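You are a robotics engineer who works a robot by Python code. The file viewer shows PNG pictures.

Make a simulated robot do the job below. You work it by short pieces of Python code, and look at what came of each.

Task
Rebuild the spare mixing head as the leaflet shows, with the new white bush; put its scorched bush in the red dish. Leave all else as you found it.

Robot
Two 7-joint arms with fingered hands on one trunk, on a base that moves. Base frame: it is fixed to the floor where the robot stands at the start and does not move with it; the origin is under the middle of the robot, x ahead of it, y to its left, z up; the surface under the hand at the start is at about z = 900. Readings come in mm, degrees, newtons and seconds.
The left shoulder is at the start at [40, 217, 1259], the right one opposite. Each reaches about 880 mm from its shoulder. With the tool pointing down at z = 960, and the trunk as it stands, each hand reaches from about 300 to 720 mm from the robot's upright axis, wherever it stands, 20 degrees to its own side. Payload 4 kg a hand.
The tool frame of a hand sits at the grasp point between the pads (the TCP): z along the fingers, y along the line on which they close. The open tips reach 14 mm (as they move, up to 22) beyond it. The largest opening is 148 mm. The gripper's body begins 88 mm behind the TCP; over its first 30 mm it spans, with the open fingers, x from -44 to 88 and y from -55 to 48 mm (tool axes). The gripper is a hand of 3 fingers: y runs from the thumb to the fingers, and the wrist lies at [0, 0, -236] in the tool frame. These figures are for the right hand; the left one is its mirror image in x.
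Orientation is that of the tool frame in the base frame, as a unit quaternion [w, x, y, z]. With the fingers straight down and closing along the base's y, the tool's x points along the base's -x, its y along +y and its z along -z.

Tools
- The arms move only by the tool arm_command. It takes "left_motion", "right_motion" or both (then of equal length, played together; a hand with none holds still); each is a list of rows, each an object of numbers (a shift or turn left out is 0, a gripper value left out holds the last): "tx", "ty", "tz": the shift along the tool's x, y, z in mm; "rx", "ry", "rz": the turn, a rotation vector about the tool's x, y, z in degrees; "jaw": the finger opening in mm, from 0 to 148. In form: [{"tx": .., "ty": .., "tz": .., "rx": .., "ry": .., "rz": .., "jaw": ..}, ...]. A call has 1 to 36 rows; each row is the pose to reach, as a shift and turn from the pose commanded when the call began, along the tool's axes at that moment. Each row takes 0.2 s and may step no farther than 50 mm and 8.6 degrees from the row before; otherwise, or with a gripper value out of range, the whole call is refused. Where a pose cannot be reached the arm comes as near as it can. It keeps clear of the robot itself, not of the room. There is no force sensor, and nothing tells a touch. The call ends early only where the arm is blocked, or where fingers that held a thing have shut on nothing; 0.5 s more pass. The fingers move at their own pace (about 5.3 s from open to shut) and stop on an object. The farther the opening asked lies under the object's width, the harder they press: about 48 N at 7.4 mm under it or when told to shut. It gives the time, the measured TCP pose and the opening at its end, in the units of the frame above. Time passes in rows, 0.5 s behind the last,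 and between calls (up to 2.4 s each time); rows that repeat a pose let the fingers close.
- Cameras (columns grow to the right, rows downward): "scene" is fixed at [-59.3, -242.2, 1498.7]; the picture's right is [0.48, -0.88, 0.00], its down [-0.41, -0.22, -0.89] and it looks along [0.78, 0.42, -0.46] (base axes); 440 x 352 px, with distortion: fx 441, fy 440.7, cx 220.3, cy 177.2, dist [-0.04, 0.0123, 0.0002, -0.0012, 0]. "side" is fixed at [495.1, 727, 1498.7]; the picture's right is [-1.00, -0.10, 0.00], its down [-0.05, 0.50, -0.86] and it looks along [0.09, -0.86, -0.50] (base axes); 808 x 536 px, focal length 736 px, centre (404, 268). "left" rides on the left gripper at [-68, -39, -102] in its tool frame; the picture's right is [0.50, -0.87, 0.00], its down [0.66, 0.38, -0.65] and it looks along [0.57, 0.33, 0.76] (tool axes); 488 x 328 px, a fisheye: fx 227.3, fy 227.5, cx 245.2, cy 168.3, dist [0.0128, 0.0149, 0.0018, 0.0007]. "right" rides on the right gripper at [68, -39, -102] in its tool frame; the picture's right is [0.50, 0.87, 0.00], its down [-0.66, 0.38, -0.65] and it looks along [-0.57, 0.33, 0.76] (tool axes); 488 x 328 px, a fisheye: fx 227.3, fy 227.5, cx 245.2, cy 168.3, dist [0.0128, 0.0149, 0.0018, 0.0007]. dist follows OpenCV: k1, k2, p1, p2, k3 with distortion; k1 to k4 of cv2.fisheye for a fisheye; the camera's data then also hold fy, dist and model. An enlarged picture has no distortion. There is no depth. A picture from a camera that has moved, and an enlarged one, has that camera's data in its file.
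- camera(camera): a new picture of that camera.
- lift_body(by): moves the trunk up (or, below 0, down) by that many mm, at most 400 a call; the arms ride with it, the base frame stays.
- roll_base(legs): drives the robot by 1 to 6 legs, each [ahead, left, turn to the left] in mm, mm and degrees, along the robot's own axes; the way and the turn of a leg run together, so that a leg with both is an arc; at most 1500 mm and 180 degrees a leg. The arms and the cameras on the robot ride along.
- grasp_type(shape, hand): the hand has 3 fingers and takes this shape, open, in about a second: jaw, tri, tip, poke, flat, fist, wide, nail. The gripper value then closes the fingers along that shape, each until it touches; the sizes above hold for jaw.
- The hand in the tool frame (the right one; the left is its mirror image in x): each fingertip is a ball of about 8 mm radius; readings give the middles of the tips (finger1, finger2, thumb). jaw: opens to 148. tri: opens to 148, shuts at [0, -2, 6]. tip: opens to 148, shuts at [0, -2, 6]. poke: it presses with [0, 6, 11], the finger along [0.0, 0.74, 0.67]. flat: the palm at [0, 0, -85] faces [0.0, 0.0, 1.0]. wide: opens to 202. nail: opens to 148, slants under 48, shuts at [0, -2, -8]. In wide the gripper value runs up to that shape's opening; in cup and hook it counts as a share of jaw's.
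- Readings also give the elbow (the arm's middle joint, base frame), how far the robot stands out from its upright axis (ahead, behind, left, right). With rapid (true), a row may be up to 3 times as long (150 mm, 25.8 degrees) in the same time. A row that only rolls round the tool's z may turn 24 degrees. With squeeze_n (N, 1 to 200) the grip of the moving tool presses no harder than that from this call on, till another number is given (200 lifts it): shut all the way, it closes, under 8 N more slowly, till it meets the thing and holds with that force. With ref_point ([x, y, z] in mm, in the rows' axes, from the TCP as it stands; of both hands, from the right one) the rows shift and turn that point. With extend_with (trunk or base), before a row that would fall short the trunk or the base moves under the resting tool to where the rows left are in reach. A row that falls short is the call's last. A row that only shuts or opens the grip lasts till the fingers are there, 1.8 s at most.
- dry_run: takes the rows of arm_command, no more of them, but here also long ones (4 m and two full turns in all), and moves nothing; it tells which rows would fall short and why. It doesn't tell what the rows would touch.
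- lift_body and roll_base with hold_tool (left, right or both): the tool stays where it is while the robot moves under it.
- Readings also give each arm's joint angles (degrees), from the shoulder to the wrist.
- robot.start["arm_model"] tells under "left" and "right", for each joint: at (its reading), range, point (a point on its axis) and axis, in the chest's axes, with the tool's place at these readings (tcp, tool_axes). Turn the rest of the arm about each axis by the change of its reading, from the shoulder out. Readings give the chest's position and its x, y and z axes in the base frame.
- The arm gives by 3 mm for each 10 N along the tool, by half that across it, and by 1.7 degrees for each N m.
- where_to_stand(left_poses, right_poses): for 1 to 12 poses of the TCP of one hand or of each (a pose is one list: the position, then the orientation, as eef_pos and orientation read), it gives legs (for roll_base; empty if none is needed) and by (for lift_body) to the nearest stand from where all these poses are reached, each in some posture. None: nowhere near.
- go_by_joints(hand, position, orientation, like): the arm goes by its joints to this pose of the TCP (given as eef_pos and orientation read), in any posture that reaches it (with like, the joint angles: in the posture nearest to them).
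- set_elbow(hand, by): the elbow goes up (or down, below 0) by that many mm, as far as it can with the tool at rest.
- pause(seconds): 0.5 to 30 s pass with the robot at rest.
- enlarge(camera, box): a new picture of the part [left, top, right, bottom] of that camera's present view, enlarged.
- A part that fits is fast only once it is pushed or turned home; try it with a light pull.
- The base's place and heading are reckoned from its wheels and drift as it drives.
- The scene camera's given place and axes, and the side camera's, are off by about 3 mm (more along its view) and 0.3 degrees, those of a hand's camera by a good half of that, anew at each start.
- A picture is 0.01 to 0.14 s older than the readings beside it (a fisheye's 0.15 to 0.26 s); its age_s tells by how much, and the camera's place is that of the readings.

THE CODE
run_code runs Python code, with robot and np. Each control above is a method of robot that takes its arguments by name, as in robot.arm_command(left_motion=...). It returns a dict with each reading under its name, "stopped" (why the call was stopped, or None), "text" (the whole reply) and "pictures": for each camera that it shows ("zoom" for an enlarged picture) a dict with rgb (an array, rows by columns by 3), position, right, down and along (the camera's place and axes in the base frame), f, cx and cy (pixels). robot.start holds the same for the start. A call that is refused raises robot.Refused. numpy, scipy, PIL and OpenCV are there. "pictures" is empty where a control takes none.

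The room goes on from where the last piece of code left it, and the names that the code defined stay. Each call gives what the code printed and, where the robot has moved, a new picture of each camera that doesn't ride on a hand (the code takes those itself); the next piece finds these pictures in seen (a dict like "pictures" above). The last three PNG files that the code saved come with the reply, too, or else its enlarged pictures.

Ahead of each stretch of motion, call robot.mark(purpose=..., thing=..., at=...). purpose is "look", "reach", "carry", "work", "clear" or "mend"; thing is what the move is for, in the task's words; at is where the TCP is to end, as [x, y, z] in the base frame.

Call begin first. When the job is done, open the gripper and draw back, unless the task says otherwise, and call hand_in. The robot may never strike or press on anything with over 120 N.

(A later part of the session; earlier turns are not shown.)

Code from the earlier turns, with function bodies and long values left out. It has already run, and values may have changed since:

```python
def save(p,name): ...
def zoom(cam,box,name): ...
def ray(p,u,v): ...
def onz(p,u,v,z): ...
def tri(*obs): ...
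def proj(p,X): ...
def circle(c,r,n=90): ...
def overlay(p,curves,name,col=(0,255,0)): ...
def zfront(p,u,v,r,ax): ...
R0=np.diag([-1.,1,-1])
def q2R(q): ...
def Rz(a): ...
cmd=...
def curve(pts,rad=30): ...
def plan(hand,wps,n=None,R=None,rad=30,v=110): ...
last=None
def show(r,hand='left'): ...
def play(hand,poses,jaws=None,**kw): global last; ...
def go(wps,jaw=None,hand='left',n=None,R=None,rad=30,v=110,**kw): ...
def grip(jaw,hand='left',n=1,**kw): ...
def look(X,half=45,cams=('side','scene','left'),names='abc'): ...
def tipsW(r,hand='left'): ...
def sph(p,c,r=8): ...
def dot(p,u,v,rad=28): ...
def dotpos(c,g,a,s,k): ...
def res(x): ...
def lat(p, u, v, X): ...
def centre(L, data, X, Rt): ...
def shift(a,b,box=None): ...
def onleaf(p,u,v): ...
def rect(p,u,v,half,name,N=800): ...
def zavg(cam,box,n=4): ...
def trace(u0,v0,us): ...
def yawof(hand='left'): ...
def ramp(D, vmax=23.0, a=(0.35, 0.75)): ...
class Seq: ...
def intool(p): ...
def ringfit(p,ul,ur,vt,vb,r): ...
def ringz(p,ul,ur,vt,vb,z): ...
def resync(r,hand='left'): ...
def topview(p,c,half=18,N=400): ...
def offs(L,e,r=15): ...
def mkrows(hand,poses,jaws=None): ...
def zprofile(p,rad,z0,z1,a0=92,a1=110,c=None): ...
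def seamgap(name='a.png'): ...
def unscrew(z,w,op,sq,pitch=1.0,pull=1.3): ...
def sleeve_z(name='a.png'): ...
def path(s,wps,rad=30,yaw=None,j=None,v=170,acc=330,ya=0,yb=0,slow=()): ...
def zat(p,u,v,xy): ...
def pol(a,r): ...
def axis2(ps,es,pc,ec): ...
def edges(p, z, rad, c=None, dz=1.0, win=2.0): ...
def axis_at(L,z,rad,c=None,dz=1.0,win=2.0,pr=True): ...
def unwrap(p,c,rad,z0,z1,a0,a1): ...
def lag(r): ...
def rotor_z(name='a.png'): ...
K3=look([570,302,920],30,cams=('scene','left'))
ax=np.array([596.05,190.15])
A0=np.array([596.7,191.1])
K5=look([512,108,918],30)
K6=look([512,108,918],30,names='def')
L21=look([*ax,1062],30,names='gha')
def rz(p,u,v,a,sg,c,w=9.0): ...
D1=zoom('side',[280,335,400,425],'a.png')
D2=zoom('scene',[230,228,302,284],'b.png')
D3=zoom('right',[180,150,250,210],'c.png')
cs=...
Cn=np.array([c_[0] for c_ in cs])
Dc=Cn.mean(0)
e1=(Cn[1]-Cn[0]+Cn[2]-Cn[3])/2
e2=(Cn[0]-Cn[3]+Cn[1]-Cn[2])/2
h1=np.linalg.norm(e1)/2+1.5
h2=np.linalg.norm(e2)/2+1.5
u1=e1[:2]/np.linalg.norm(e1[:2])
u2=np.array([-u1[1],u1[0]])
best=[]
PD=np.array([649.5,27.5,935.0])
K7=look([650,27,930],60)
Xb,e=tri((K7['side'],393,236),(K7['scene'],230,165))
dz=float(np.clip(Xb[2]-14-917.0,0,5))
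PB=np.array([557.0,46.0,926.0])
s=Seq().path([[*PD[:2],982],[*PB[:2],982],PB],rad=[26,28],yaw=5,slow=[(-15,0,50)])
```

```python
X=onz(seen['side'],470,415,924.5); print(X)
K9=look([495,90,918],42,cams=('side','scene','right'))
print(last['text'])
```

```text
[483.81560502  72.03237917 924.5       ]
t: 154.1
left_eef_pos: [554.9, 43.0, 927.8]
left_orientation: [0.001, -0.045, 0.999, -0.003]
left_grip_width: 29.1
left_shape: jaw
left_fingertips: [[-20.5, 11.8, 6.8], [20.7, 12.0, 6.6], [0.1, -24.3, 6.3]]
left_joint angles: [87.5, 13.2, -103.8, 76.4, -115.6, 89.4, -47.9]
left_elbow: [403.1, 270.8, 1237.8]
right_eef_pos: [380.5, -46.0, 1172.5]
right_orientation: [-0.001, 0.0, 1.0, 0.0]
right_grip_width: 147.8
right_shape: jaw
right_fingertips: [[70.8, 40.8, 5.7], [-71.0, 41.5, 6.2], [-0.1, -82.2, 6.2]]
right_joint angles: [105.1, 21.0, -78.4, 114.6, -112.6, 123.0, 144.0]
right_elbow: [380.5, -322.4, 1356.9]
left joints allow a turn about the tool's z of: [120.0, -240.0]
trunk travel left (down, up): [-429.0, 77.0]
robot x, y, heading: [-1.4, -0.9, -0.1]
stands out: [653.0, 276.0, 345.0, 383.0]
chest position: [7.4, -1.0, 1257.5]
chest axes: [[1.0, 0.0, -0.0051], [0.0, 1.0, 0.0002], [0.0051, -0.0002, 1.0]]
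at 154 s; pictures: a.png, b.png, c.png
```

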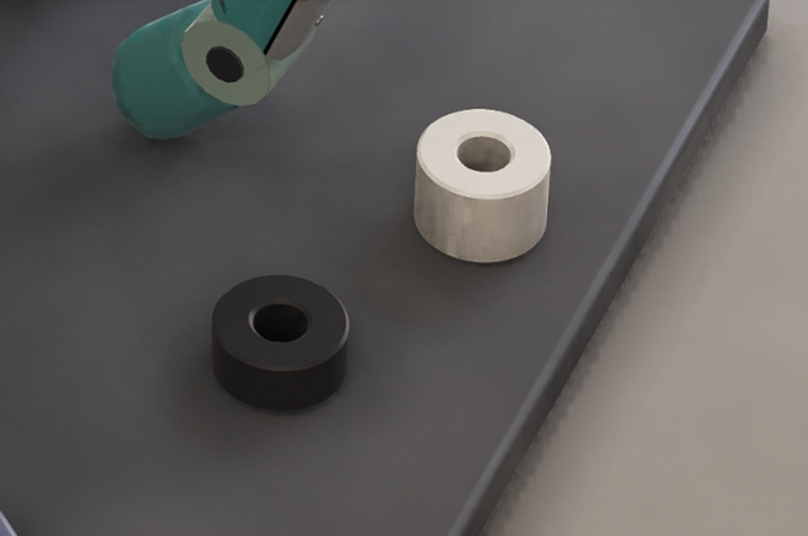

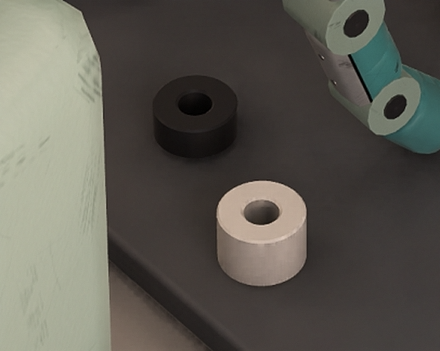

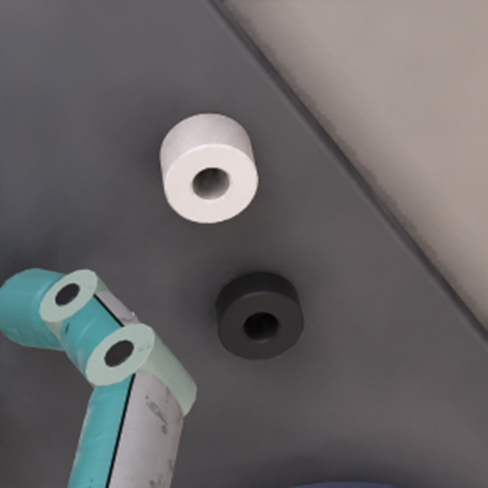

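```python
XB,e=tri((K9['side'],484,151.5),(K9['scene'],261.5,210.5)); print(XB,e); print('ring',tri((K9['side'],281,320),(K9['scene'],195,102)))
PB=np.array([XB[0]-0.3,XB[1]+1.0,926.0])
s=Seq().path([[557,46,975],[*PB[:2],975],[*PB[:2],952]],rad=[26,20],yaw=-35,j=32,v=90,acc=220); t=s.dry(); print(t)
if t.startswith('every'):
    print(Seq().path([[557,46,975],[*PB[:2],975],PB],yaw=-35).dry())
    robot.mark(purpose='mend',thing='new white bush (pushed aside)',at=PB.tolist())
    r=s.run(); K10=look([*XB[:2],932],34)
```

```text
[482.89118031  71.20849472 925.26479822] [np.float64(0.72), np.float64(0.72)]
ring (array([512.82871325, 107.15831366, 920.526884  ]), [np.float64(0.69), np.float64(0.69)])
every row is in reach
left fingertips at the last pose, as now bent (base frame): [[504.0, 69.0, 948.0], [472.0, 92.0, 947.0], [467.0, 51.0, 948.0]]
every row is in reach
left fingertips at the last pose, as now bent (base frame): [[505.0, 69.0, 922.0], [472.0, 92.0, 921.0], [467.0, 51.0, 922.0]]
t 156.5 stopped None | cmd [482.59  72.21 952.  ] meas [479.4  69.7 953.2] d [-3.19 -2.51  1.2 ] rot err [-0.14 -0.07 -0.28] w 29.1
   tips [[-20.5, 11.8, 6.8], [20.7, 12.0, 6.6], [0.1, -24.3, 6.3]] q [93.7, 21.7, -107.8, 100.4, -115.2, 86.7, -72.3] elbow [390.6, 324.6, 1271.6] chest [7.1, -0.8, 1257.5]
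at 157 s; pictures: scene, side, a.png, b.png, c.png
```

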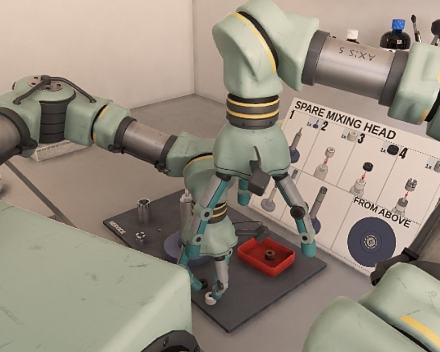

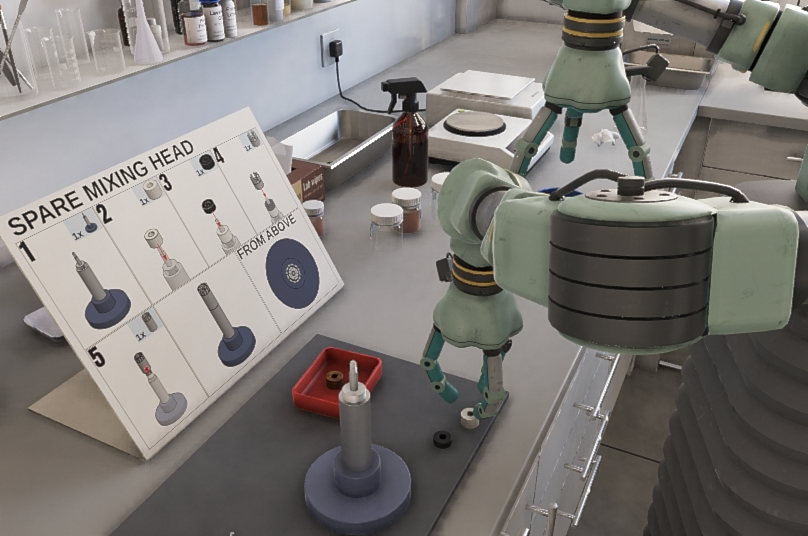

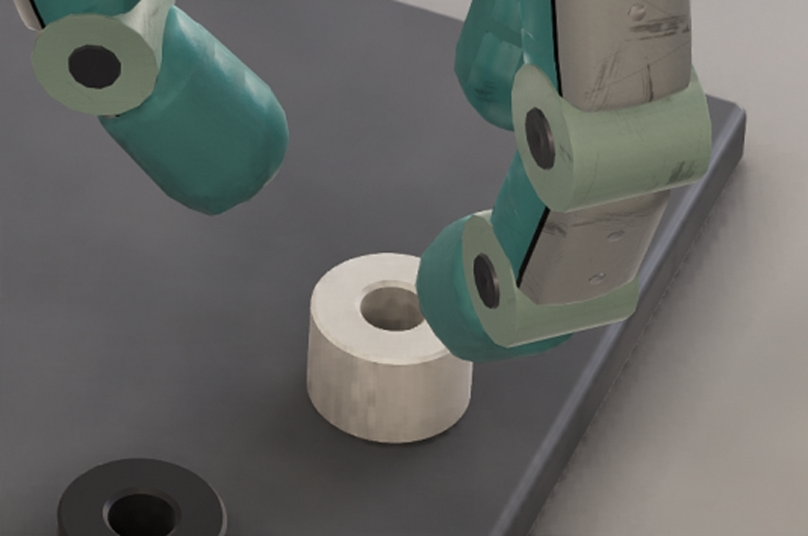

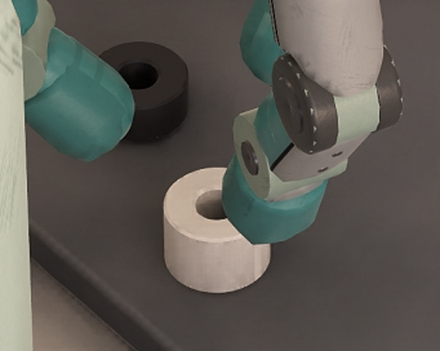

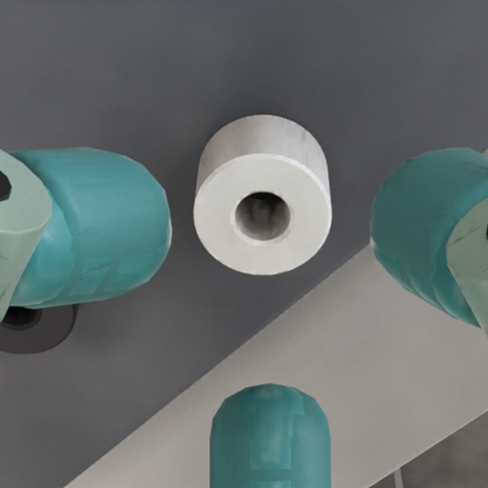

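```python
print('held ring',ringfit(intool(K5['left']),178,342,177,311,10.5),onz(intool(K5['left']),258.5,250,3.5))
print('held rotor',ringfit(intool(K3['left']),145,326,264,404,10.5))
print('old bush, open',ringfit(intool(L21['left']),183,346,153,287,10.5))
c=offs(K10,(193,332,153,275.5),10.5)
for z in (27,28,29,30): print(z,onz(intool(K10['left']),262.5,217,z))
```

```text
held ring (array([-0.75, -0.36,  6.47]), array([ 0., -0., -0.,  0.])) [-2.35351084 -1.06567073  3.5       ]
held rotor (array([-2.5 , -1.36, -8.6 ]), array([ 0.3, -0.3, -0.3,  0.3]))
old bush, open (array([-3.38, -2.97,  2.13]), array([-0.1,  0.1,  0.1, -0.1]))
in tool [-3.12 -0.61 27.86] [-0.  0.  0. -0.] part - hand (base) [1.29 0.06]
27 [-3.56938527 -0.86880868 27.        ]
28 [-3.06992314 -0.57321805 28.        ]
29 [-2.57046101 -0.27762742 29.        ]
30 [-2.07099888e+00  1.79632088e-02  3.00000000e+01]
at 157 s; pictures: none, as the robot has not moved
```

```python
C0=np.array([-2.3,-1.2])
PB=np.array([PB[0]+1.0,PB[1],925.4])
robot.mark(purpose='reach',thing='new white bush',at=PB.tolist())
r=Seq().move(PB,4).hold(14).hold(14).run(squeeze_n=9)
K11=look([*XB[:2],925],30,cams=('left',),names='d')
if 16<r['left_grip_width']<23:
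    robot.mark(purpose='carry',thing='new white bush',at=[*A0,1063])
    r=Seq().path([[*PB[:2],1130],[*A0,1130],[*A0,1101]],rad=[70,20],yaw=0,v=140,acc=240).run()
    L22=look([*ax,1088],30)
```

```text
t 158.7 stopped None | cmd [483.59  72.21 925.4 ] meas [482.2  70.  925.9] d [-1.39 -2.21  0.5 ] rot err [-0.29 -0.15 -0.17] w 16.8
   tips [[-14.0, 8.5, 5.0], [13.1, 8.4, 5.8], [1.1, -14.7, 6.4]] q [90.9, 21.2, -108.9, 98.8, -116.9, 84.6, -71.7] elbow [393.2, 324.0, 1254.5] chest [7.1, -0.7, 1257.5]
t 162.3 stopped None | cmd [ 596.7  191.1 1101. ] meas [ 594.5  188.9 1102.3] d [-2.2 -2.2  1.3] rot err [-0.23 -0.11  0.  ] w 16.9
   tips [[-14.0, 8.5, 5.0], [13.1, 8.4, 5.8], [1.1, -14.7, 6.4]] q [107.8, 27.2, -107.9, 73.2, -104.2, 102.9, -79.2] elbow [363.5, 356.1, 1355.3] chest [6.4, -0.1, 1257.9]
at 162 s; pictures: scene, side, a.png, b.png, c.png
```

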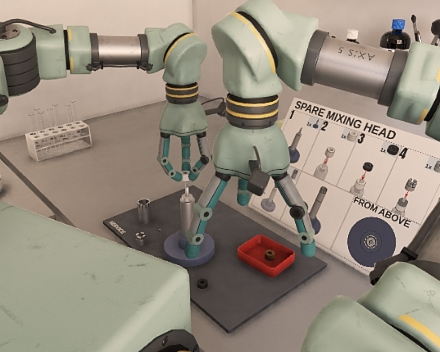

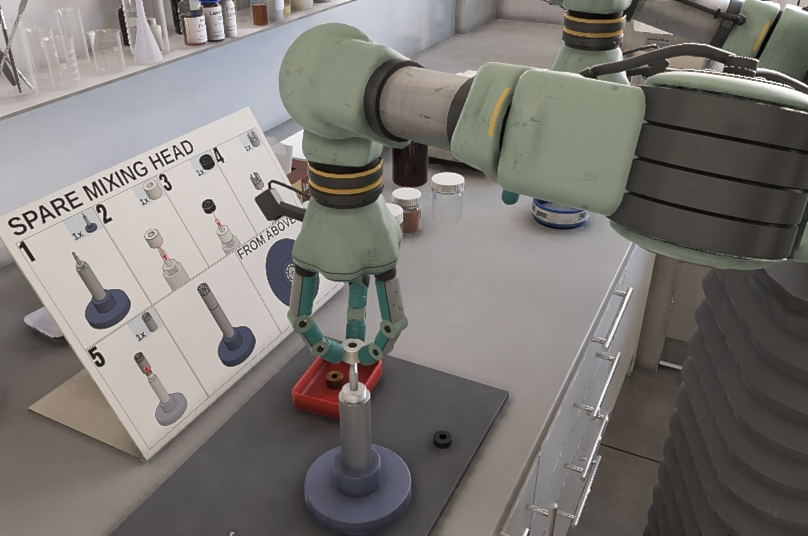

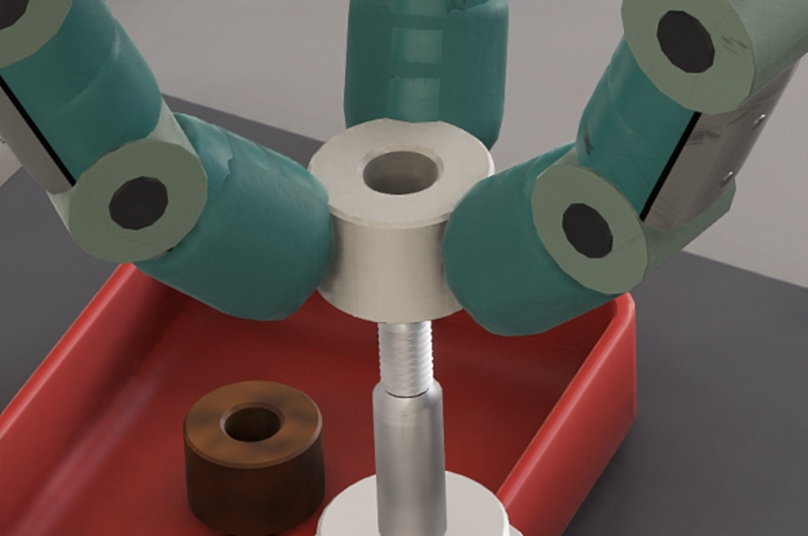

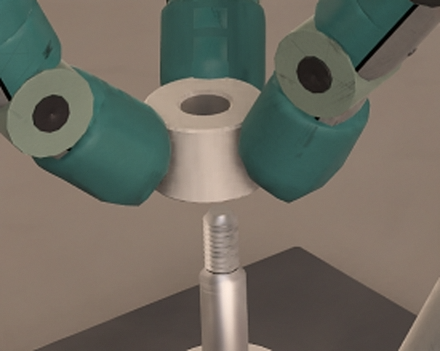

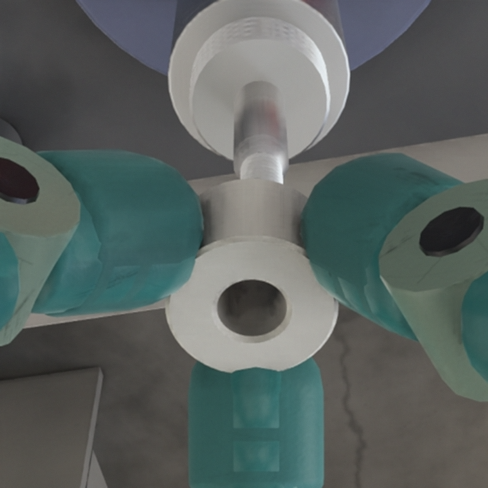

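```python
def holefit(p,u,v,rad,dark=25):
    im=p['rgb'].astype(float).mean(2); u,v=int(u),int(v); y0,x0=v-rad,u-rad; sub=im[y0:v+rad,x0:u+rad]
    return sub
Xt,e=tri((L22['side'],400.5,169.5),(L22['scene'],205,104)); print(Xt,e)
a1=axis_at(L22,1074,3.0,win=1.0,dz=1.0); a2=axis_at(L22,1063,4.0,win=1.0,dz=2)
print('lat',lat(L22['side'],400.5,169.5,ax),lat(L22['scene'],205,104,ax))
for cam,nm in (('side','a'),('scene','b')):
    overlay(L22[cam],[circle(Xt,10.1,150),circle(Xt,4.75,80),circle(Xt-[0,0,13.7],10.5,150)],nm+'.png',(255,0,0))
```

```text
[ 595.20334275  191.40619848 1102.34162794] [np.float64(0.48), np.float64(0.48)]
z 1074 axis [596.08 190.29] dia 6.02 5.84
z 1063 axis [596.11 190.34] dia 8.02 8.06
lat (np.float64(0.326573110521269), array([-0.98288599, -0.1842149 ])) (np.float64(-1.8359673083041506), array([ 0.55263205, -0.83342535]))
at 162 s; pictures: a.png, b.png
```

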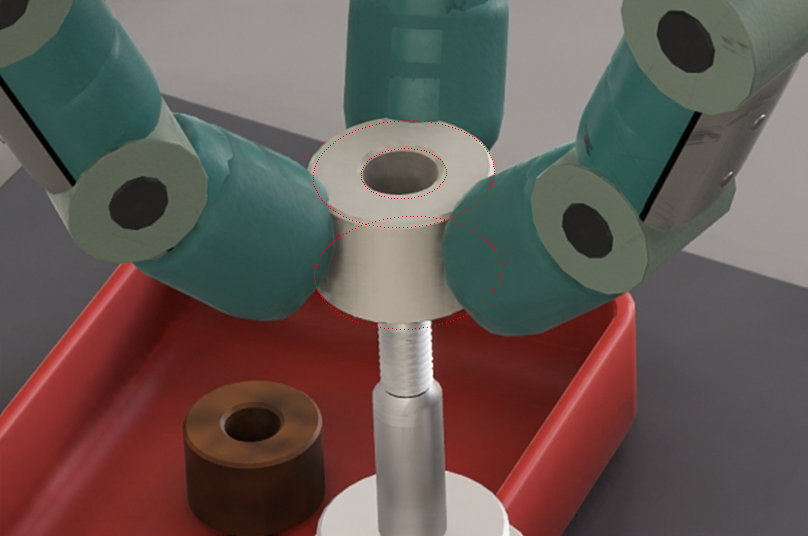

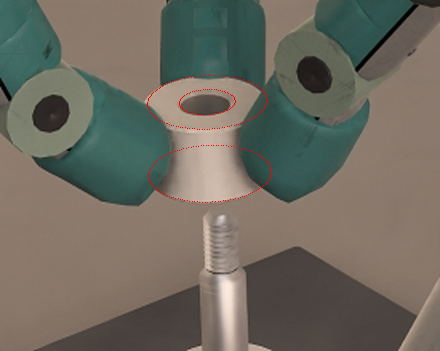

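```python
ax=np.array([596.1,190.3])
def latxy(L,ps,pc):
    l1,n1=lat(L['side'],*ps,ax); l2,n2=lat(L['scene'],*pc,ax); d=np.linalg.solve([n1,n2],[l1,l2]); print('part - shaft',d.round(2),'z',round(zat(L['side'],*ps,ax+d),2),round(zat(L['scene'],*pc,ax+d),2)); return d
A1=A0-latxy(L22,(400.5,169.5),(205,104))
r=Seq().path([[*A1,1098.5],[*A1,1087]],rad=1.5,v=16).run()
L23=look([*ax,1078],30)
```

```text
part - shaft [-0.71  1.61] z 1103.17 1101.72
t 163.8 stopped None | cmd [ 597.41  189.49 1087.  ] meas [ 594.6  188.7 1088.1] d [-2.81 -0.79  1.1 ] rot err [-0.23 -0.11  0.  ] w 16.9
   tips [[-14.0, 8.5, 5.0], [13.1, 8.4, 5.8], [1.1, -14.7, 6.4]] q [106.3, 27.2, -107.9, 73.5, -104.6, 101.4, -78.2] elbow [369.4, 363.3, 1347.3] chest [6.5, -0.1, 1257.9]
at 164 s; pictures: scene, side, a.png, b.png, c.png
```

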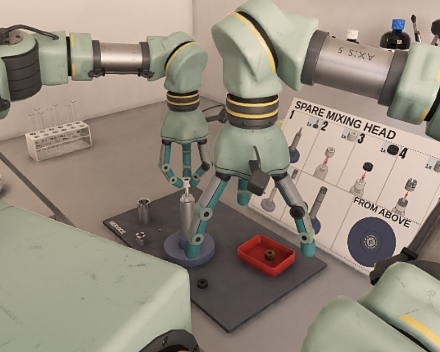

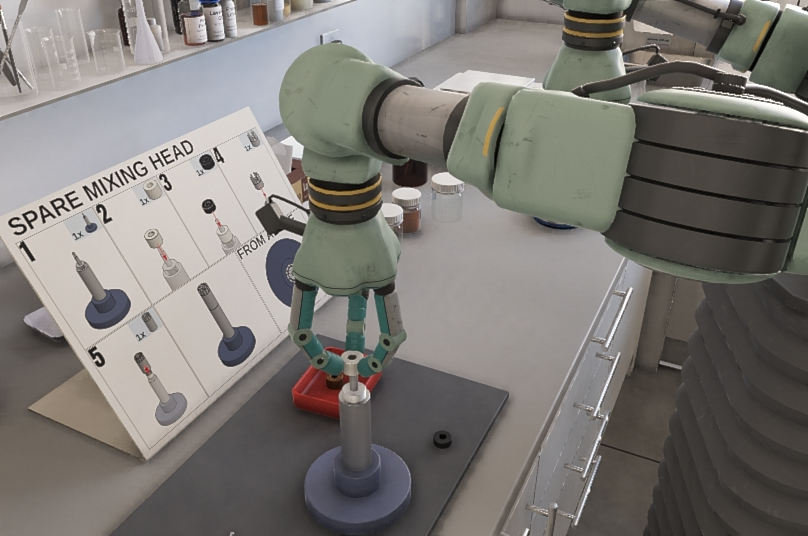

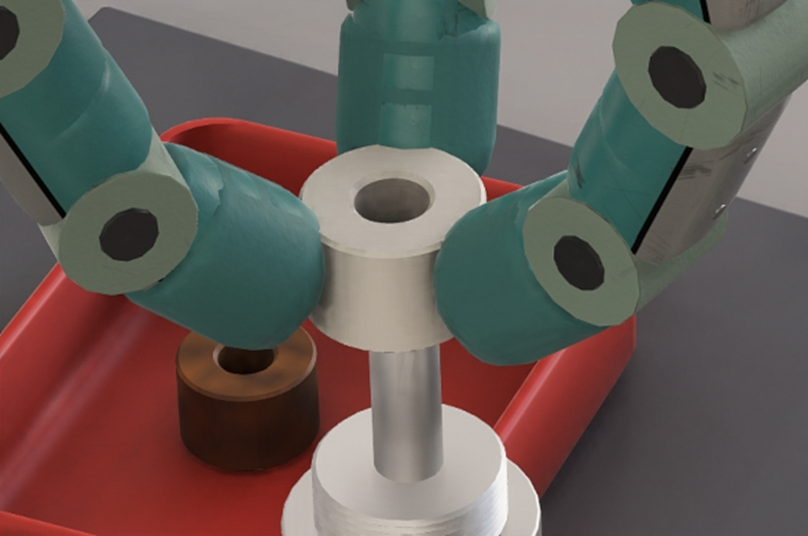

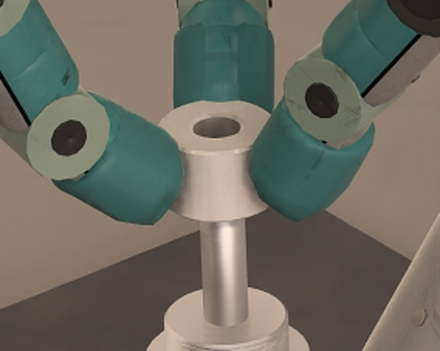

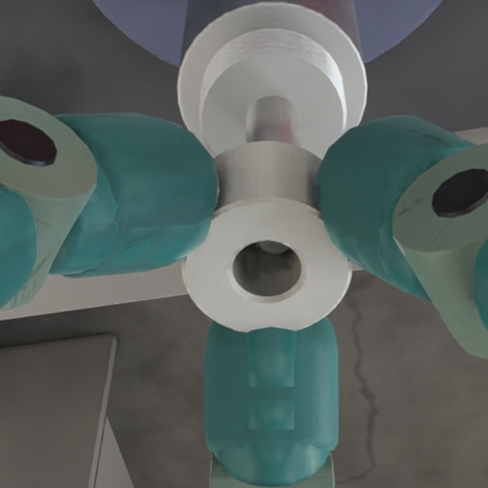

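```python
d=latxy(L23,(393,198),(217,127)); A1=A1-d*0.8
r=Seq().path([[*A1,1085],[*A1,1062.0]],rad=1.5,v=20).run()
L24=look([*ax,1062],30)
```

```text
part - shaft [0.35 0.51] z 1088.57 1087.22
t 165.5 stopped None | cmd [ 597.13  189.08 1062.  ] meas [ 595.7  187.2 1063.9] d [-1.43 -1.88  1.9 ] rot err [-0.23 -0.11  0.  ] w 16.9
   tips [[-14.0, 8.5, 5.0], [13.1, 8.4, 5.8], [1.1, -14.7, 6.4]] q [103.9, 27.4, -107.8, 74.3, -105.4, 98.9, -76.4] elbow [375.3, 360.5, 1329.4] chest [6.4, -0.0, 1257.9]
at 165 s; pictures: scene, side, a.png, b.png, c.png
```

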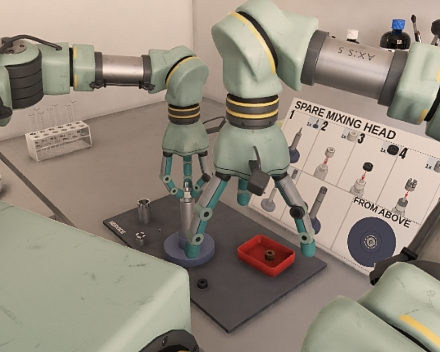

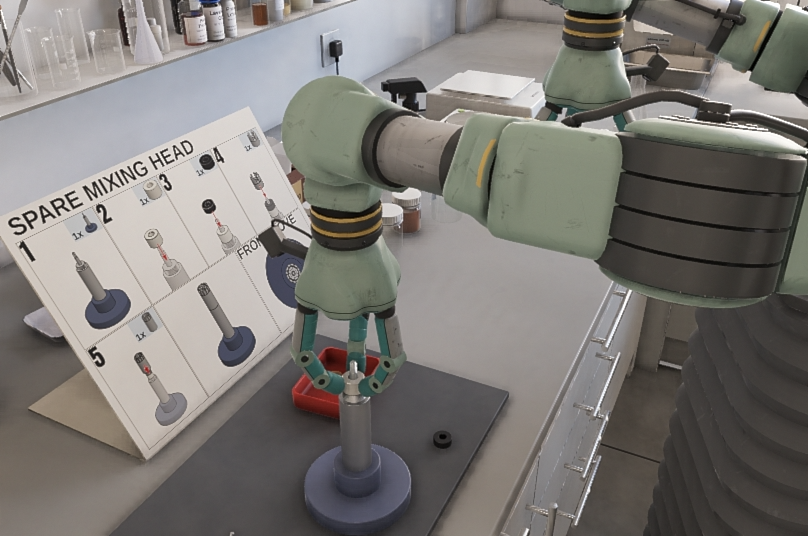

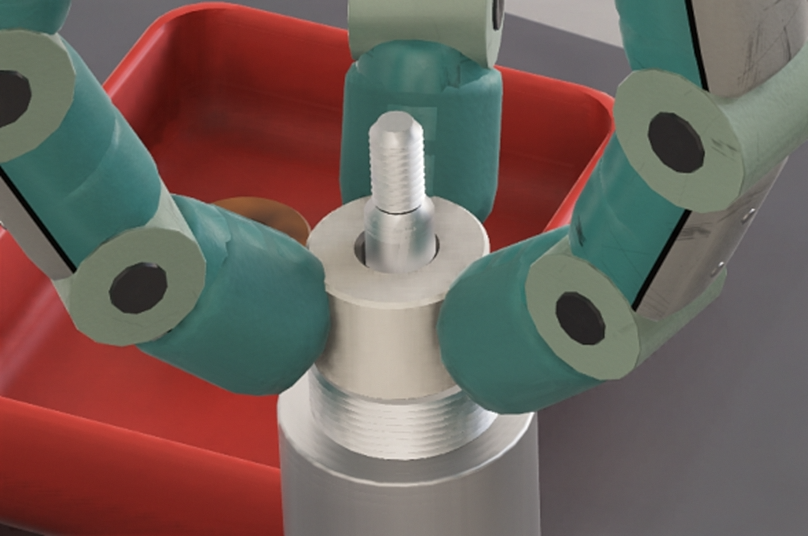

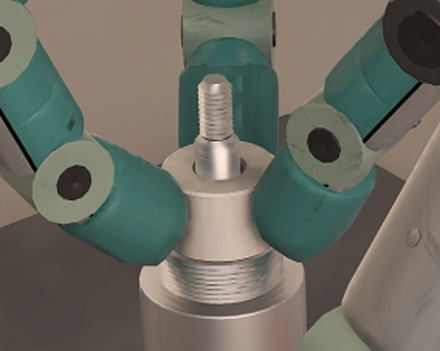

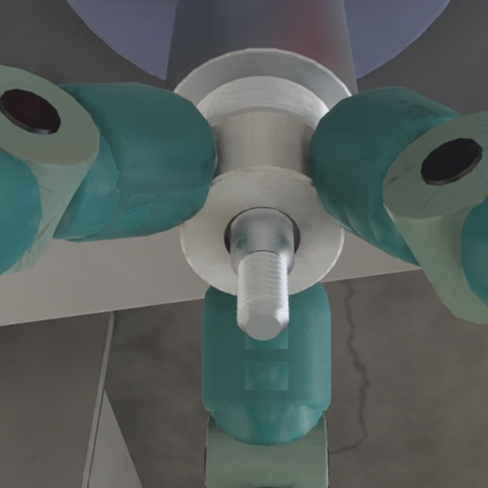

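```python
print('bush',zfront(L24['side'],402,400,10.5,ax),zfront(L24['side'],400,309,10.5,ax))
robot.mark(purpose='clear',thing='new white bush',at=[*A1,1062])
r=Seq().hold(31).run()
PK=np.array([512.3,107.8,923.3])
robot.mark(purpose='reach',thing='black ring of the mixing head',at=PK.tolist())
r=Seq().path([[*A1,1125],[*PK[:2],1125],PK],rad=[24,58],slow=[(0,30,70),(-30,0,50)],v=150,acc=260).run()
K12=look([512,108,918],30,cams=('side','left')); H3=look([*ax,1062],30,cams=('side',),names='c')
```

```text
bush [ 594.67738848  200.70318107 1051.53672876] [ 594.45605876  200.67050901 1064.6186339 ]
t 166.7 stopped None | cmd [ 597.13  189.08 1062.  ] meas [ 595.6  187.  1064.3] d [-1.53 -2.08  2.3 ] rot err [-0.23 -0.11  0.  ] w 30.0
   tips [[-20.2, 11.3, 6.1], [19.9, 12.0, 5.9], [-0.2, -22.8, 5.7]] q [103.9, 27.5, -107.7, 74.3, -105.4, 98.9, -76.3] elbow [370.1, 359.8, 1331.7] chest [6.4, -0.1, 1257.9]
t 170.6 stopped None | cmd [512.3 107.8 923.3] meas [510.2 105.3 925.6] d [-2.1 -2.5  2.3] rot err [-0.23  0.    0.  ] w 30.5
   tips [[-20.2, 11.3, 6.1], [19.9, 12.0, 5.9], [-0.1, -24.3, 5.8]] q [88.8, 24.9, -106.1, 93.8, -117.9, 86.9, -45.9] elbow [381.3, 345.2, 1244.1] chest [5.7, -0.2, 1259.4]
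at 171 s; pictures: scene, side, a.png, b.png, c.png
```

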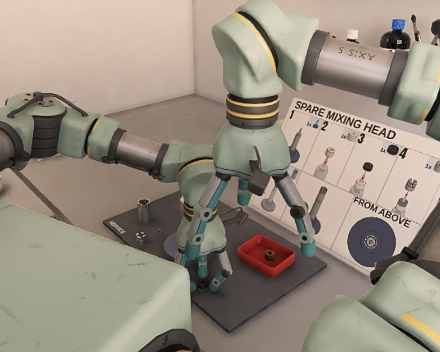

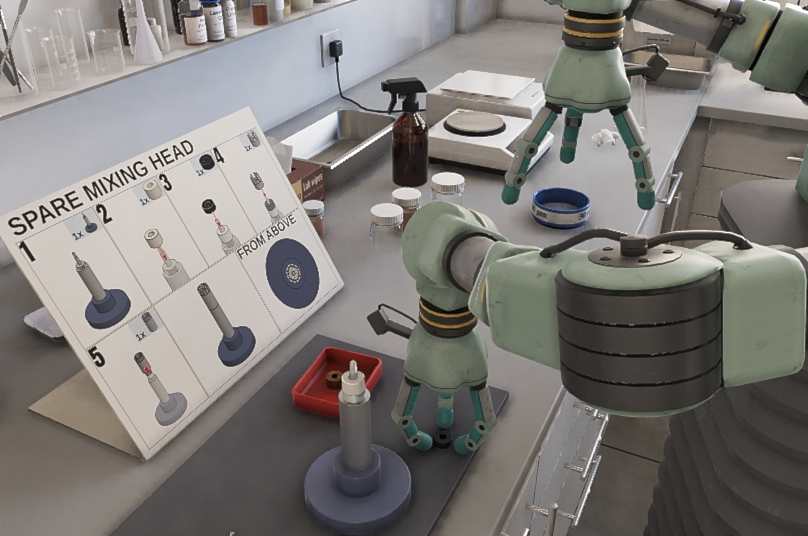

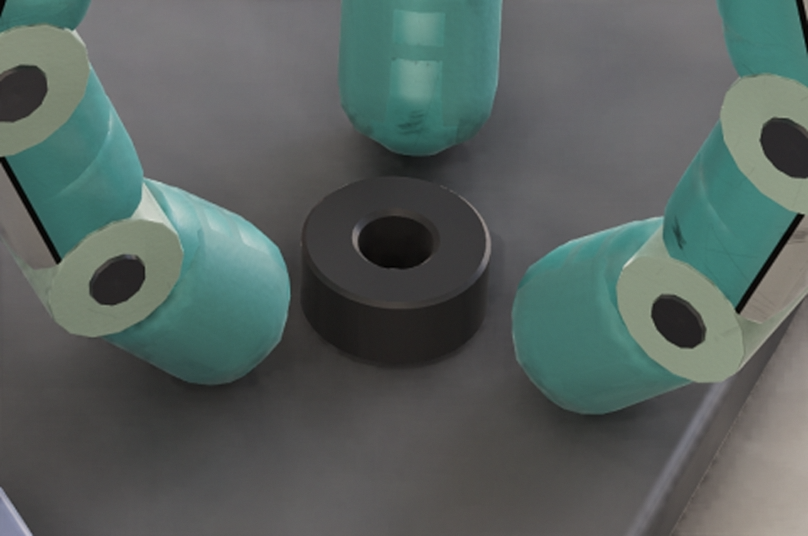

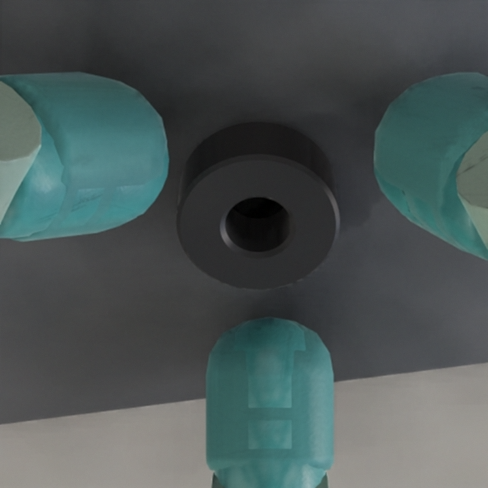

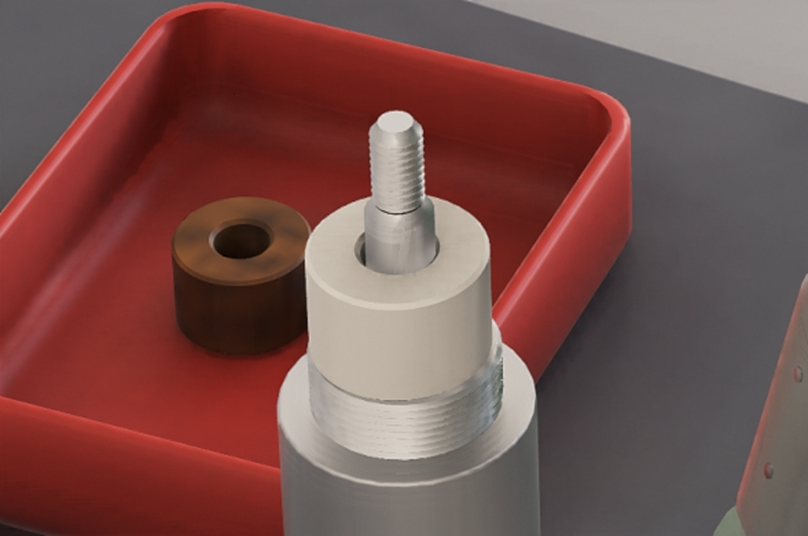

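```python
print(onz(intool(K12['left']),258,226,5.5),onz(intool(K6['left']),258,226,5.2))
PK=PK+[1.1,0.6,-0.8]
r=Seq().move(PK,1).hold(14).hold(14).run(squeeze_n=8)
K13=look([512,108,918],30)
```

```text
[-4.18166483 -0.97880219  5.5       ] [-4.85836497 -2.43943365  5.2       ]
t 172.1 stopped None | cmd [513.4 108.4 922.5] meas [509.4 106.6 925.6] d [-4.  -1.8  3.1] rot err [-0.23  0.    0.  ] w 18.0
   tips [[-12.4, 7.0, 5.4], [15.8, 9.1, 5.7], [-0.1, -13.5, 5.8]] q [88.7, 25.0, -106.1, 93.6, -117.8, 86.9, -46.2] elbow [383.0, 345.6, 1246.6] chest [5.1, -0.2, 1259.7]
at 172 s; pictures: scene, side, a.png, b.png, c.png
```

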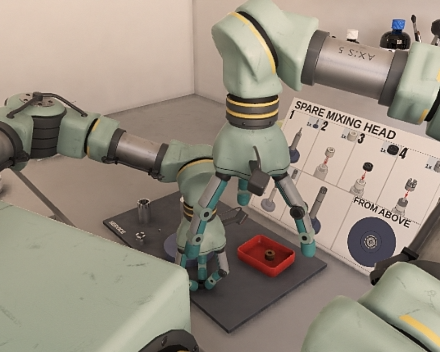

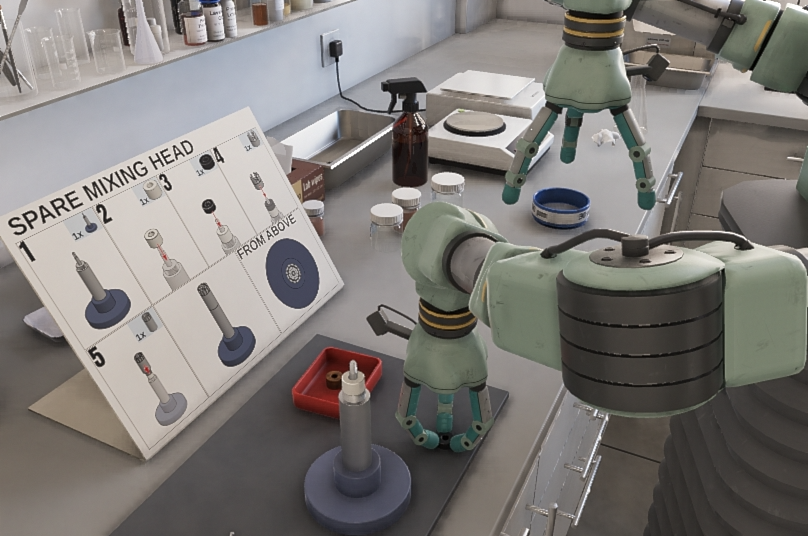

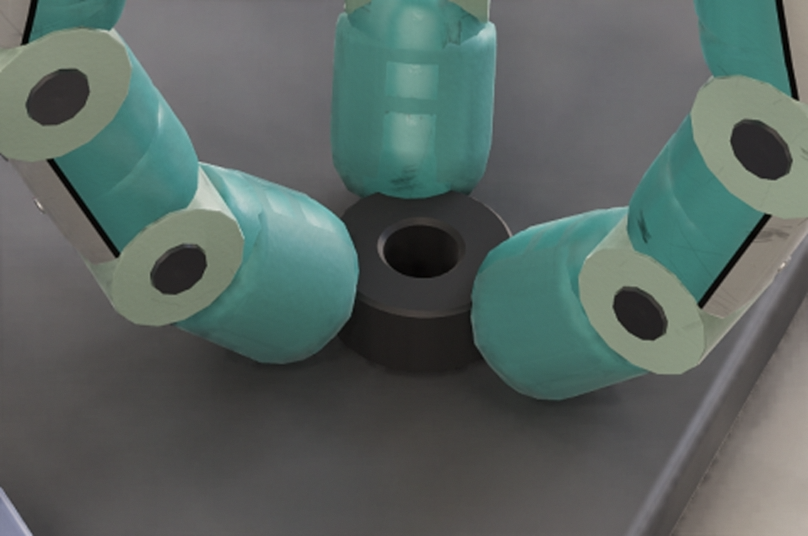

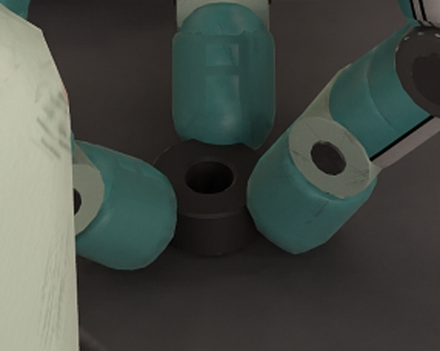

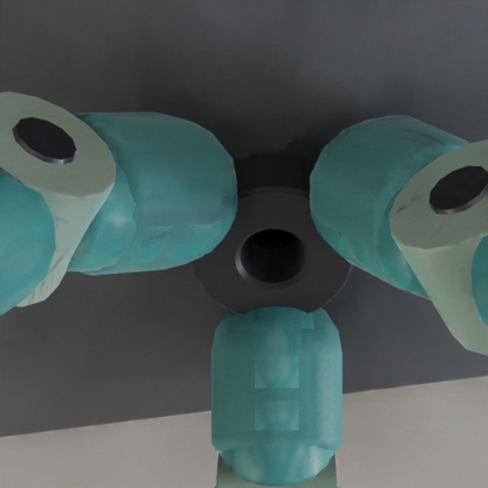

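```python
robot.mark(purpose='carry',thing='black ring of the mixing head',at=[*A1,1075])
r=Seq().move(PK+[0,0,9],3).run()
K14=look([512,108,925],30)
```

```text
t 173.2 stopped None | cmd [513.4 108.4 931.5] meas [511.4 106.  932.9] d [-2.  -2.4  1.4] rot err [-0.23 -0.11  0.  ] w 16.5
   tips [[-10.8, 5.0, 4.8], [12.1, 6.2, 4.1], [0.7, -11.5, 3.9]] q [89.6, 25.3, -105.9, 94.1, -117.3, 87.5, -46.4] elbow [380.3, 348.3, 1245.8] chest [5.6, 0.2, 1258.8]
at 173 s; pictures: scene, side, a.png, b.png, c.png
```

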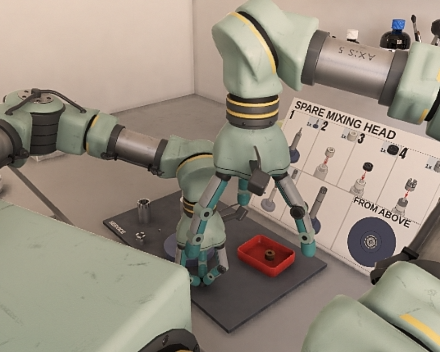

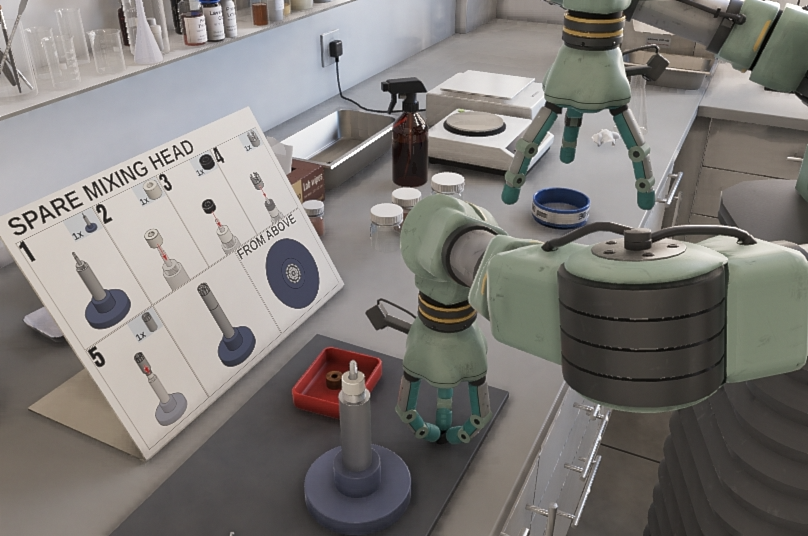

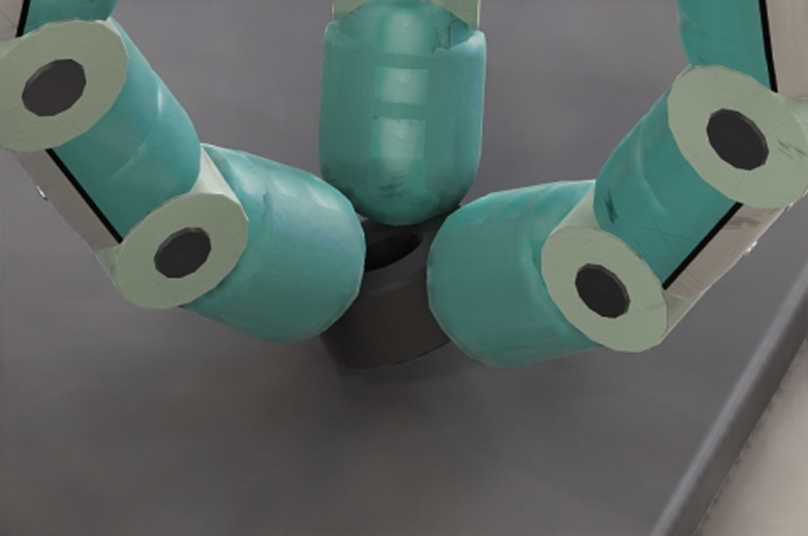

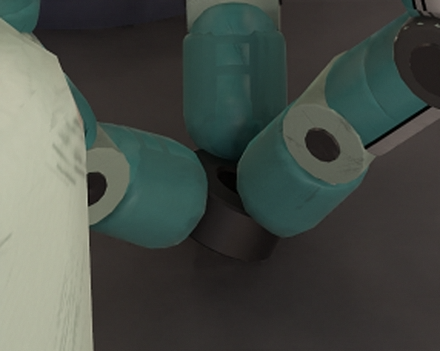

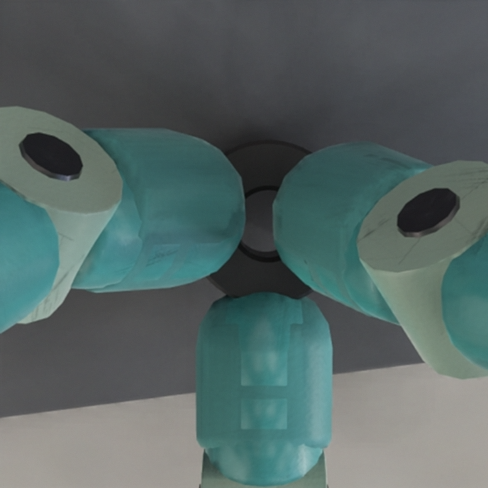

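```python
robot.mark(purpose='mend',thing='black ring of the mixing head (slipped from the pinch)',at=[513,108,920])
r=Seq().hold(30).run()
K15=look([512,108,921],30)
```

```text
t 174.2 stopped None | cmd [513.4 108.4 931.5] meas [511.5 106.  933.2] d [-1.9 -2.4  1.7] rot err [-0.23 -0.11  0.  ] w 29.4
   tips [[-20.1, 10.7, 6.3], [20.1, 12.0, 6.0], [-0.3, -23.2, 6.0]] q [89.6, 25.3, -105.9, 94.1, -117.3, 87.5, -46.4] elbow [380.3, 348.3, 1245.8] chest [5.6, 0.2, 1258.8]
at 174 s; pictures: scene, side, a.png, b.png, c.png
```

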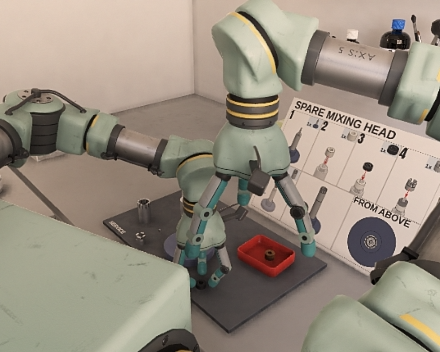

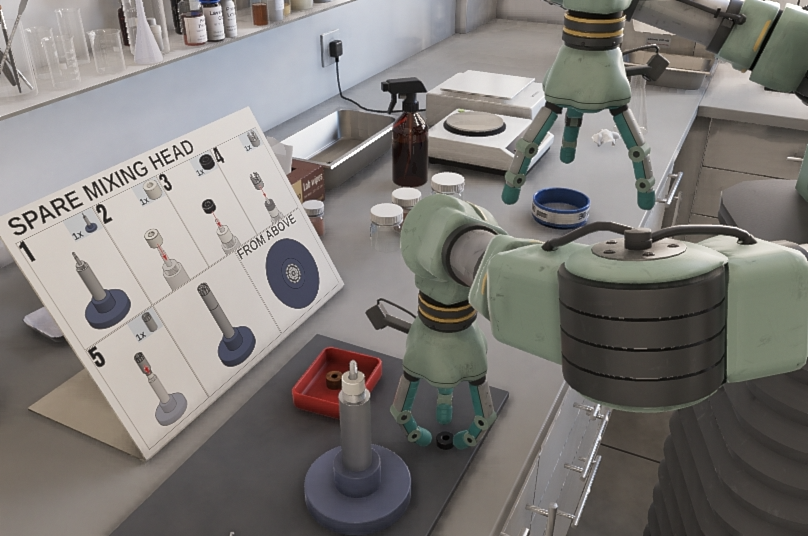

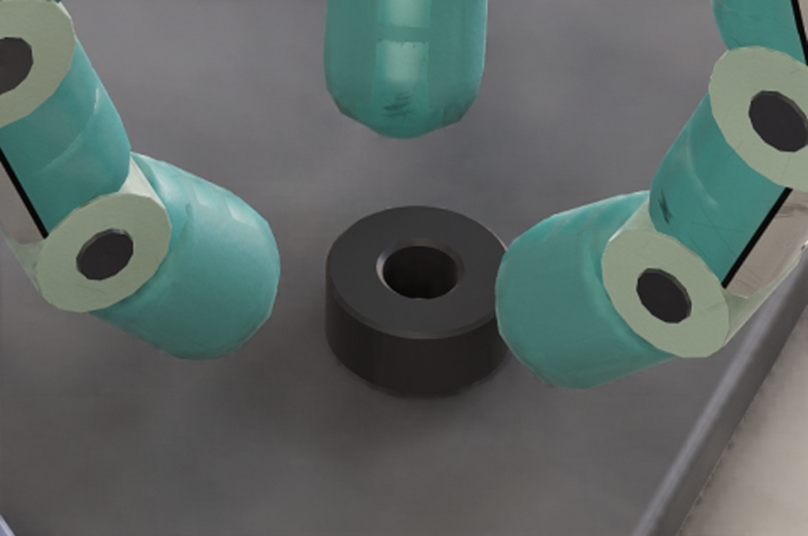

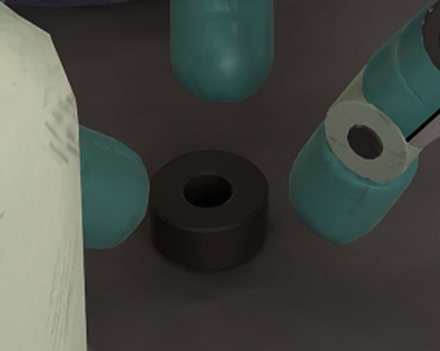

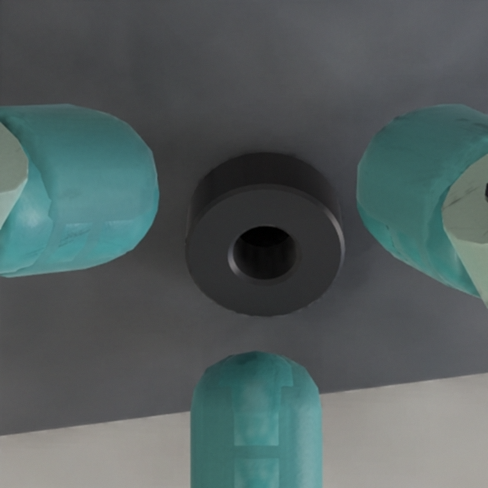

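```python
Xk,e=tri((K15['side'],420,269),(K15['scene'],207.5,189.5)); print(Xk,e)
c=offs(K15,(185,345,182,317),10.5)
for z in (12.5,13.5,14.5): print(onz(intool(K15['left']),264.5,256,z))
c=onz(intool(K15['left']),264.5,256,13.3); w=(R0@np.r_[c[:2]-C0,0])[:2]; print(w)
PK=np.r_[cmd['left'][0][:2]+w,920.0]; print(PK, 'by fixed cameras',Xk[:2]-[0.5,-0.7])
```

```text
[509.49497998 108.35197853 920.30813471] [np.float64(0.81), np.float64(0.81)]
in tool [ 0.46 -1.11 12.3 ] [-0.5  0.5  0.5 -0.6] part - hand (base) [-2.76  0.09]
[ 0.98417718 -0.74464085 12.5       ]
[ 1.58665908 -0.41053291 13.5       ]
[ 2.18914098 -0.07642497 14.5       ]
[-3.7661627  0.7226455]
[509.6338373 109.1226455 920.       ] by fixed cameras [508.99497998 109.05197853]
at 174 s; pictures: none, as the robot has not moved
```

```python
PK=np.array([509.7,109.0,920.0])
s=Seq().move([*PK[:2],929.5],2).move([*PK[:2],925.5],2,j=24).move(PK,2,j=24); r=s.run()
K16=look([510,108,918],30,cams=('side',),names='a')
r=Seq().hold(14).hold(14).run(squeeze_n=12)
K17=look([510,108,918],30,cams=('side','left'),names='bc')
```

```text
t 175.7 stopped None | cmd [509.7 109.  920. ] meas [508.  107.7 925.2] d [-1.7 -1.3  5.2] rot err [-0.34 -0.23  0.  ] w 24.4
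   tips [[-17.4, 9.6, 6.2], [16.9, 9.7, 6.1], [-0.1, -20.1, 4.9]] q [88.8, 25.4, -106.2, 94.6, -118.2, 86.7, -45.4] elbow [381.3, 344.9, 1243.6] chest [5.6, 1.0, 1260.0]
t 176.7 stopped None | cmd [509.7 109.  920. ] meas [511.  108.  924.7] d [ 1.3 -1.   4.7] rot err [-0.23 -0.46  0.  ] w 18.1
   tips [[-14.4, 8.4, 6.0], [13.9, 6.6, 4.9], [0.0, -13.2, 3.8]] q [88.8, 25.4, -106.2, 94.6, -118.5, 86.6, -45.3] elbow [381.3, 344.9, 1243.6] chest [4.9, 0.2, 1258.8]
at 177 s; pictures: scene, side, a.png, b.png, c.png
```

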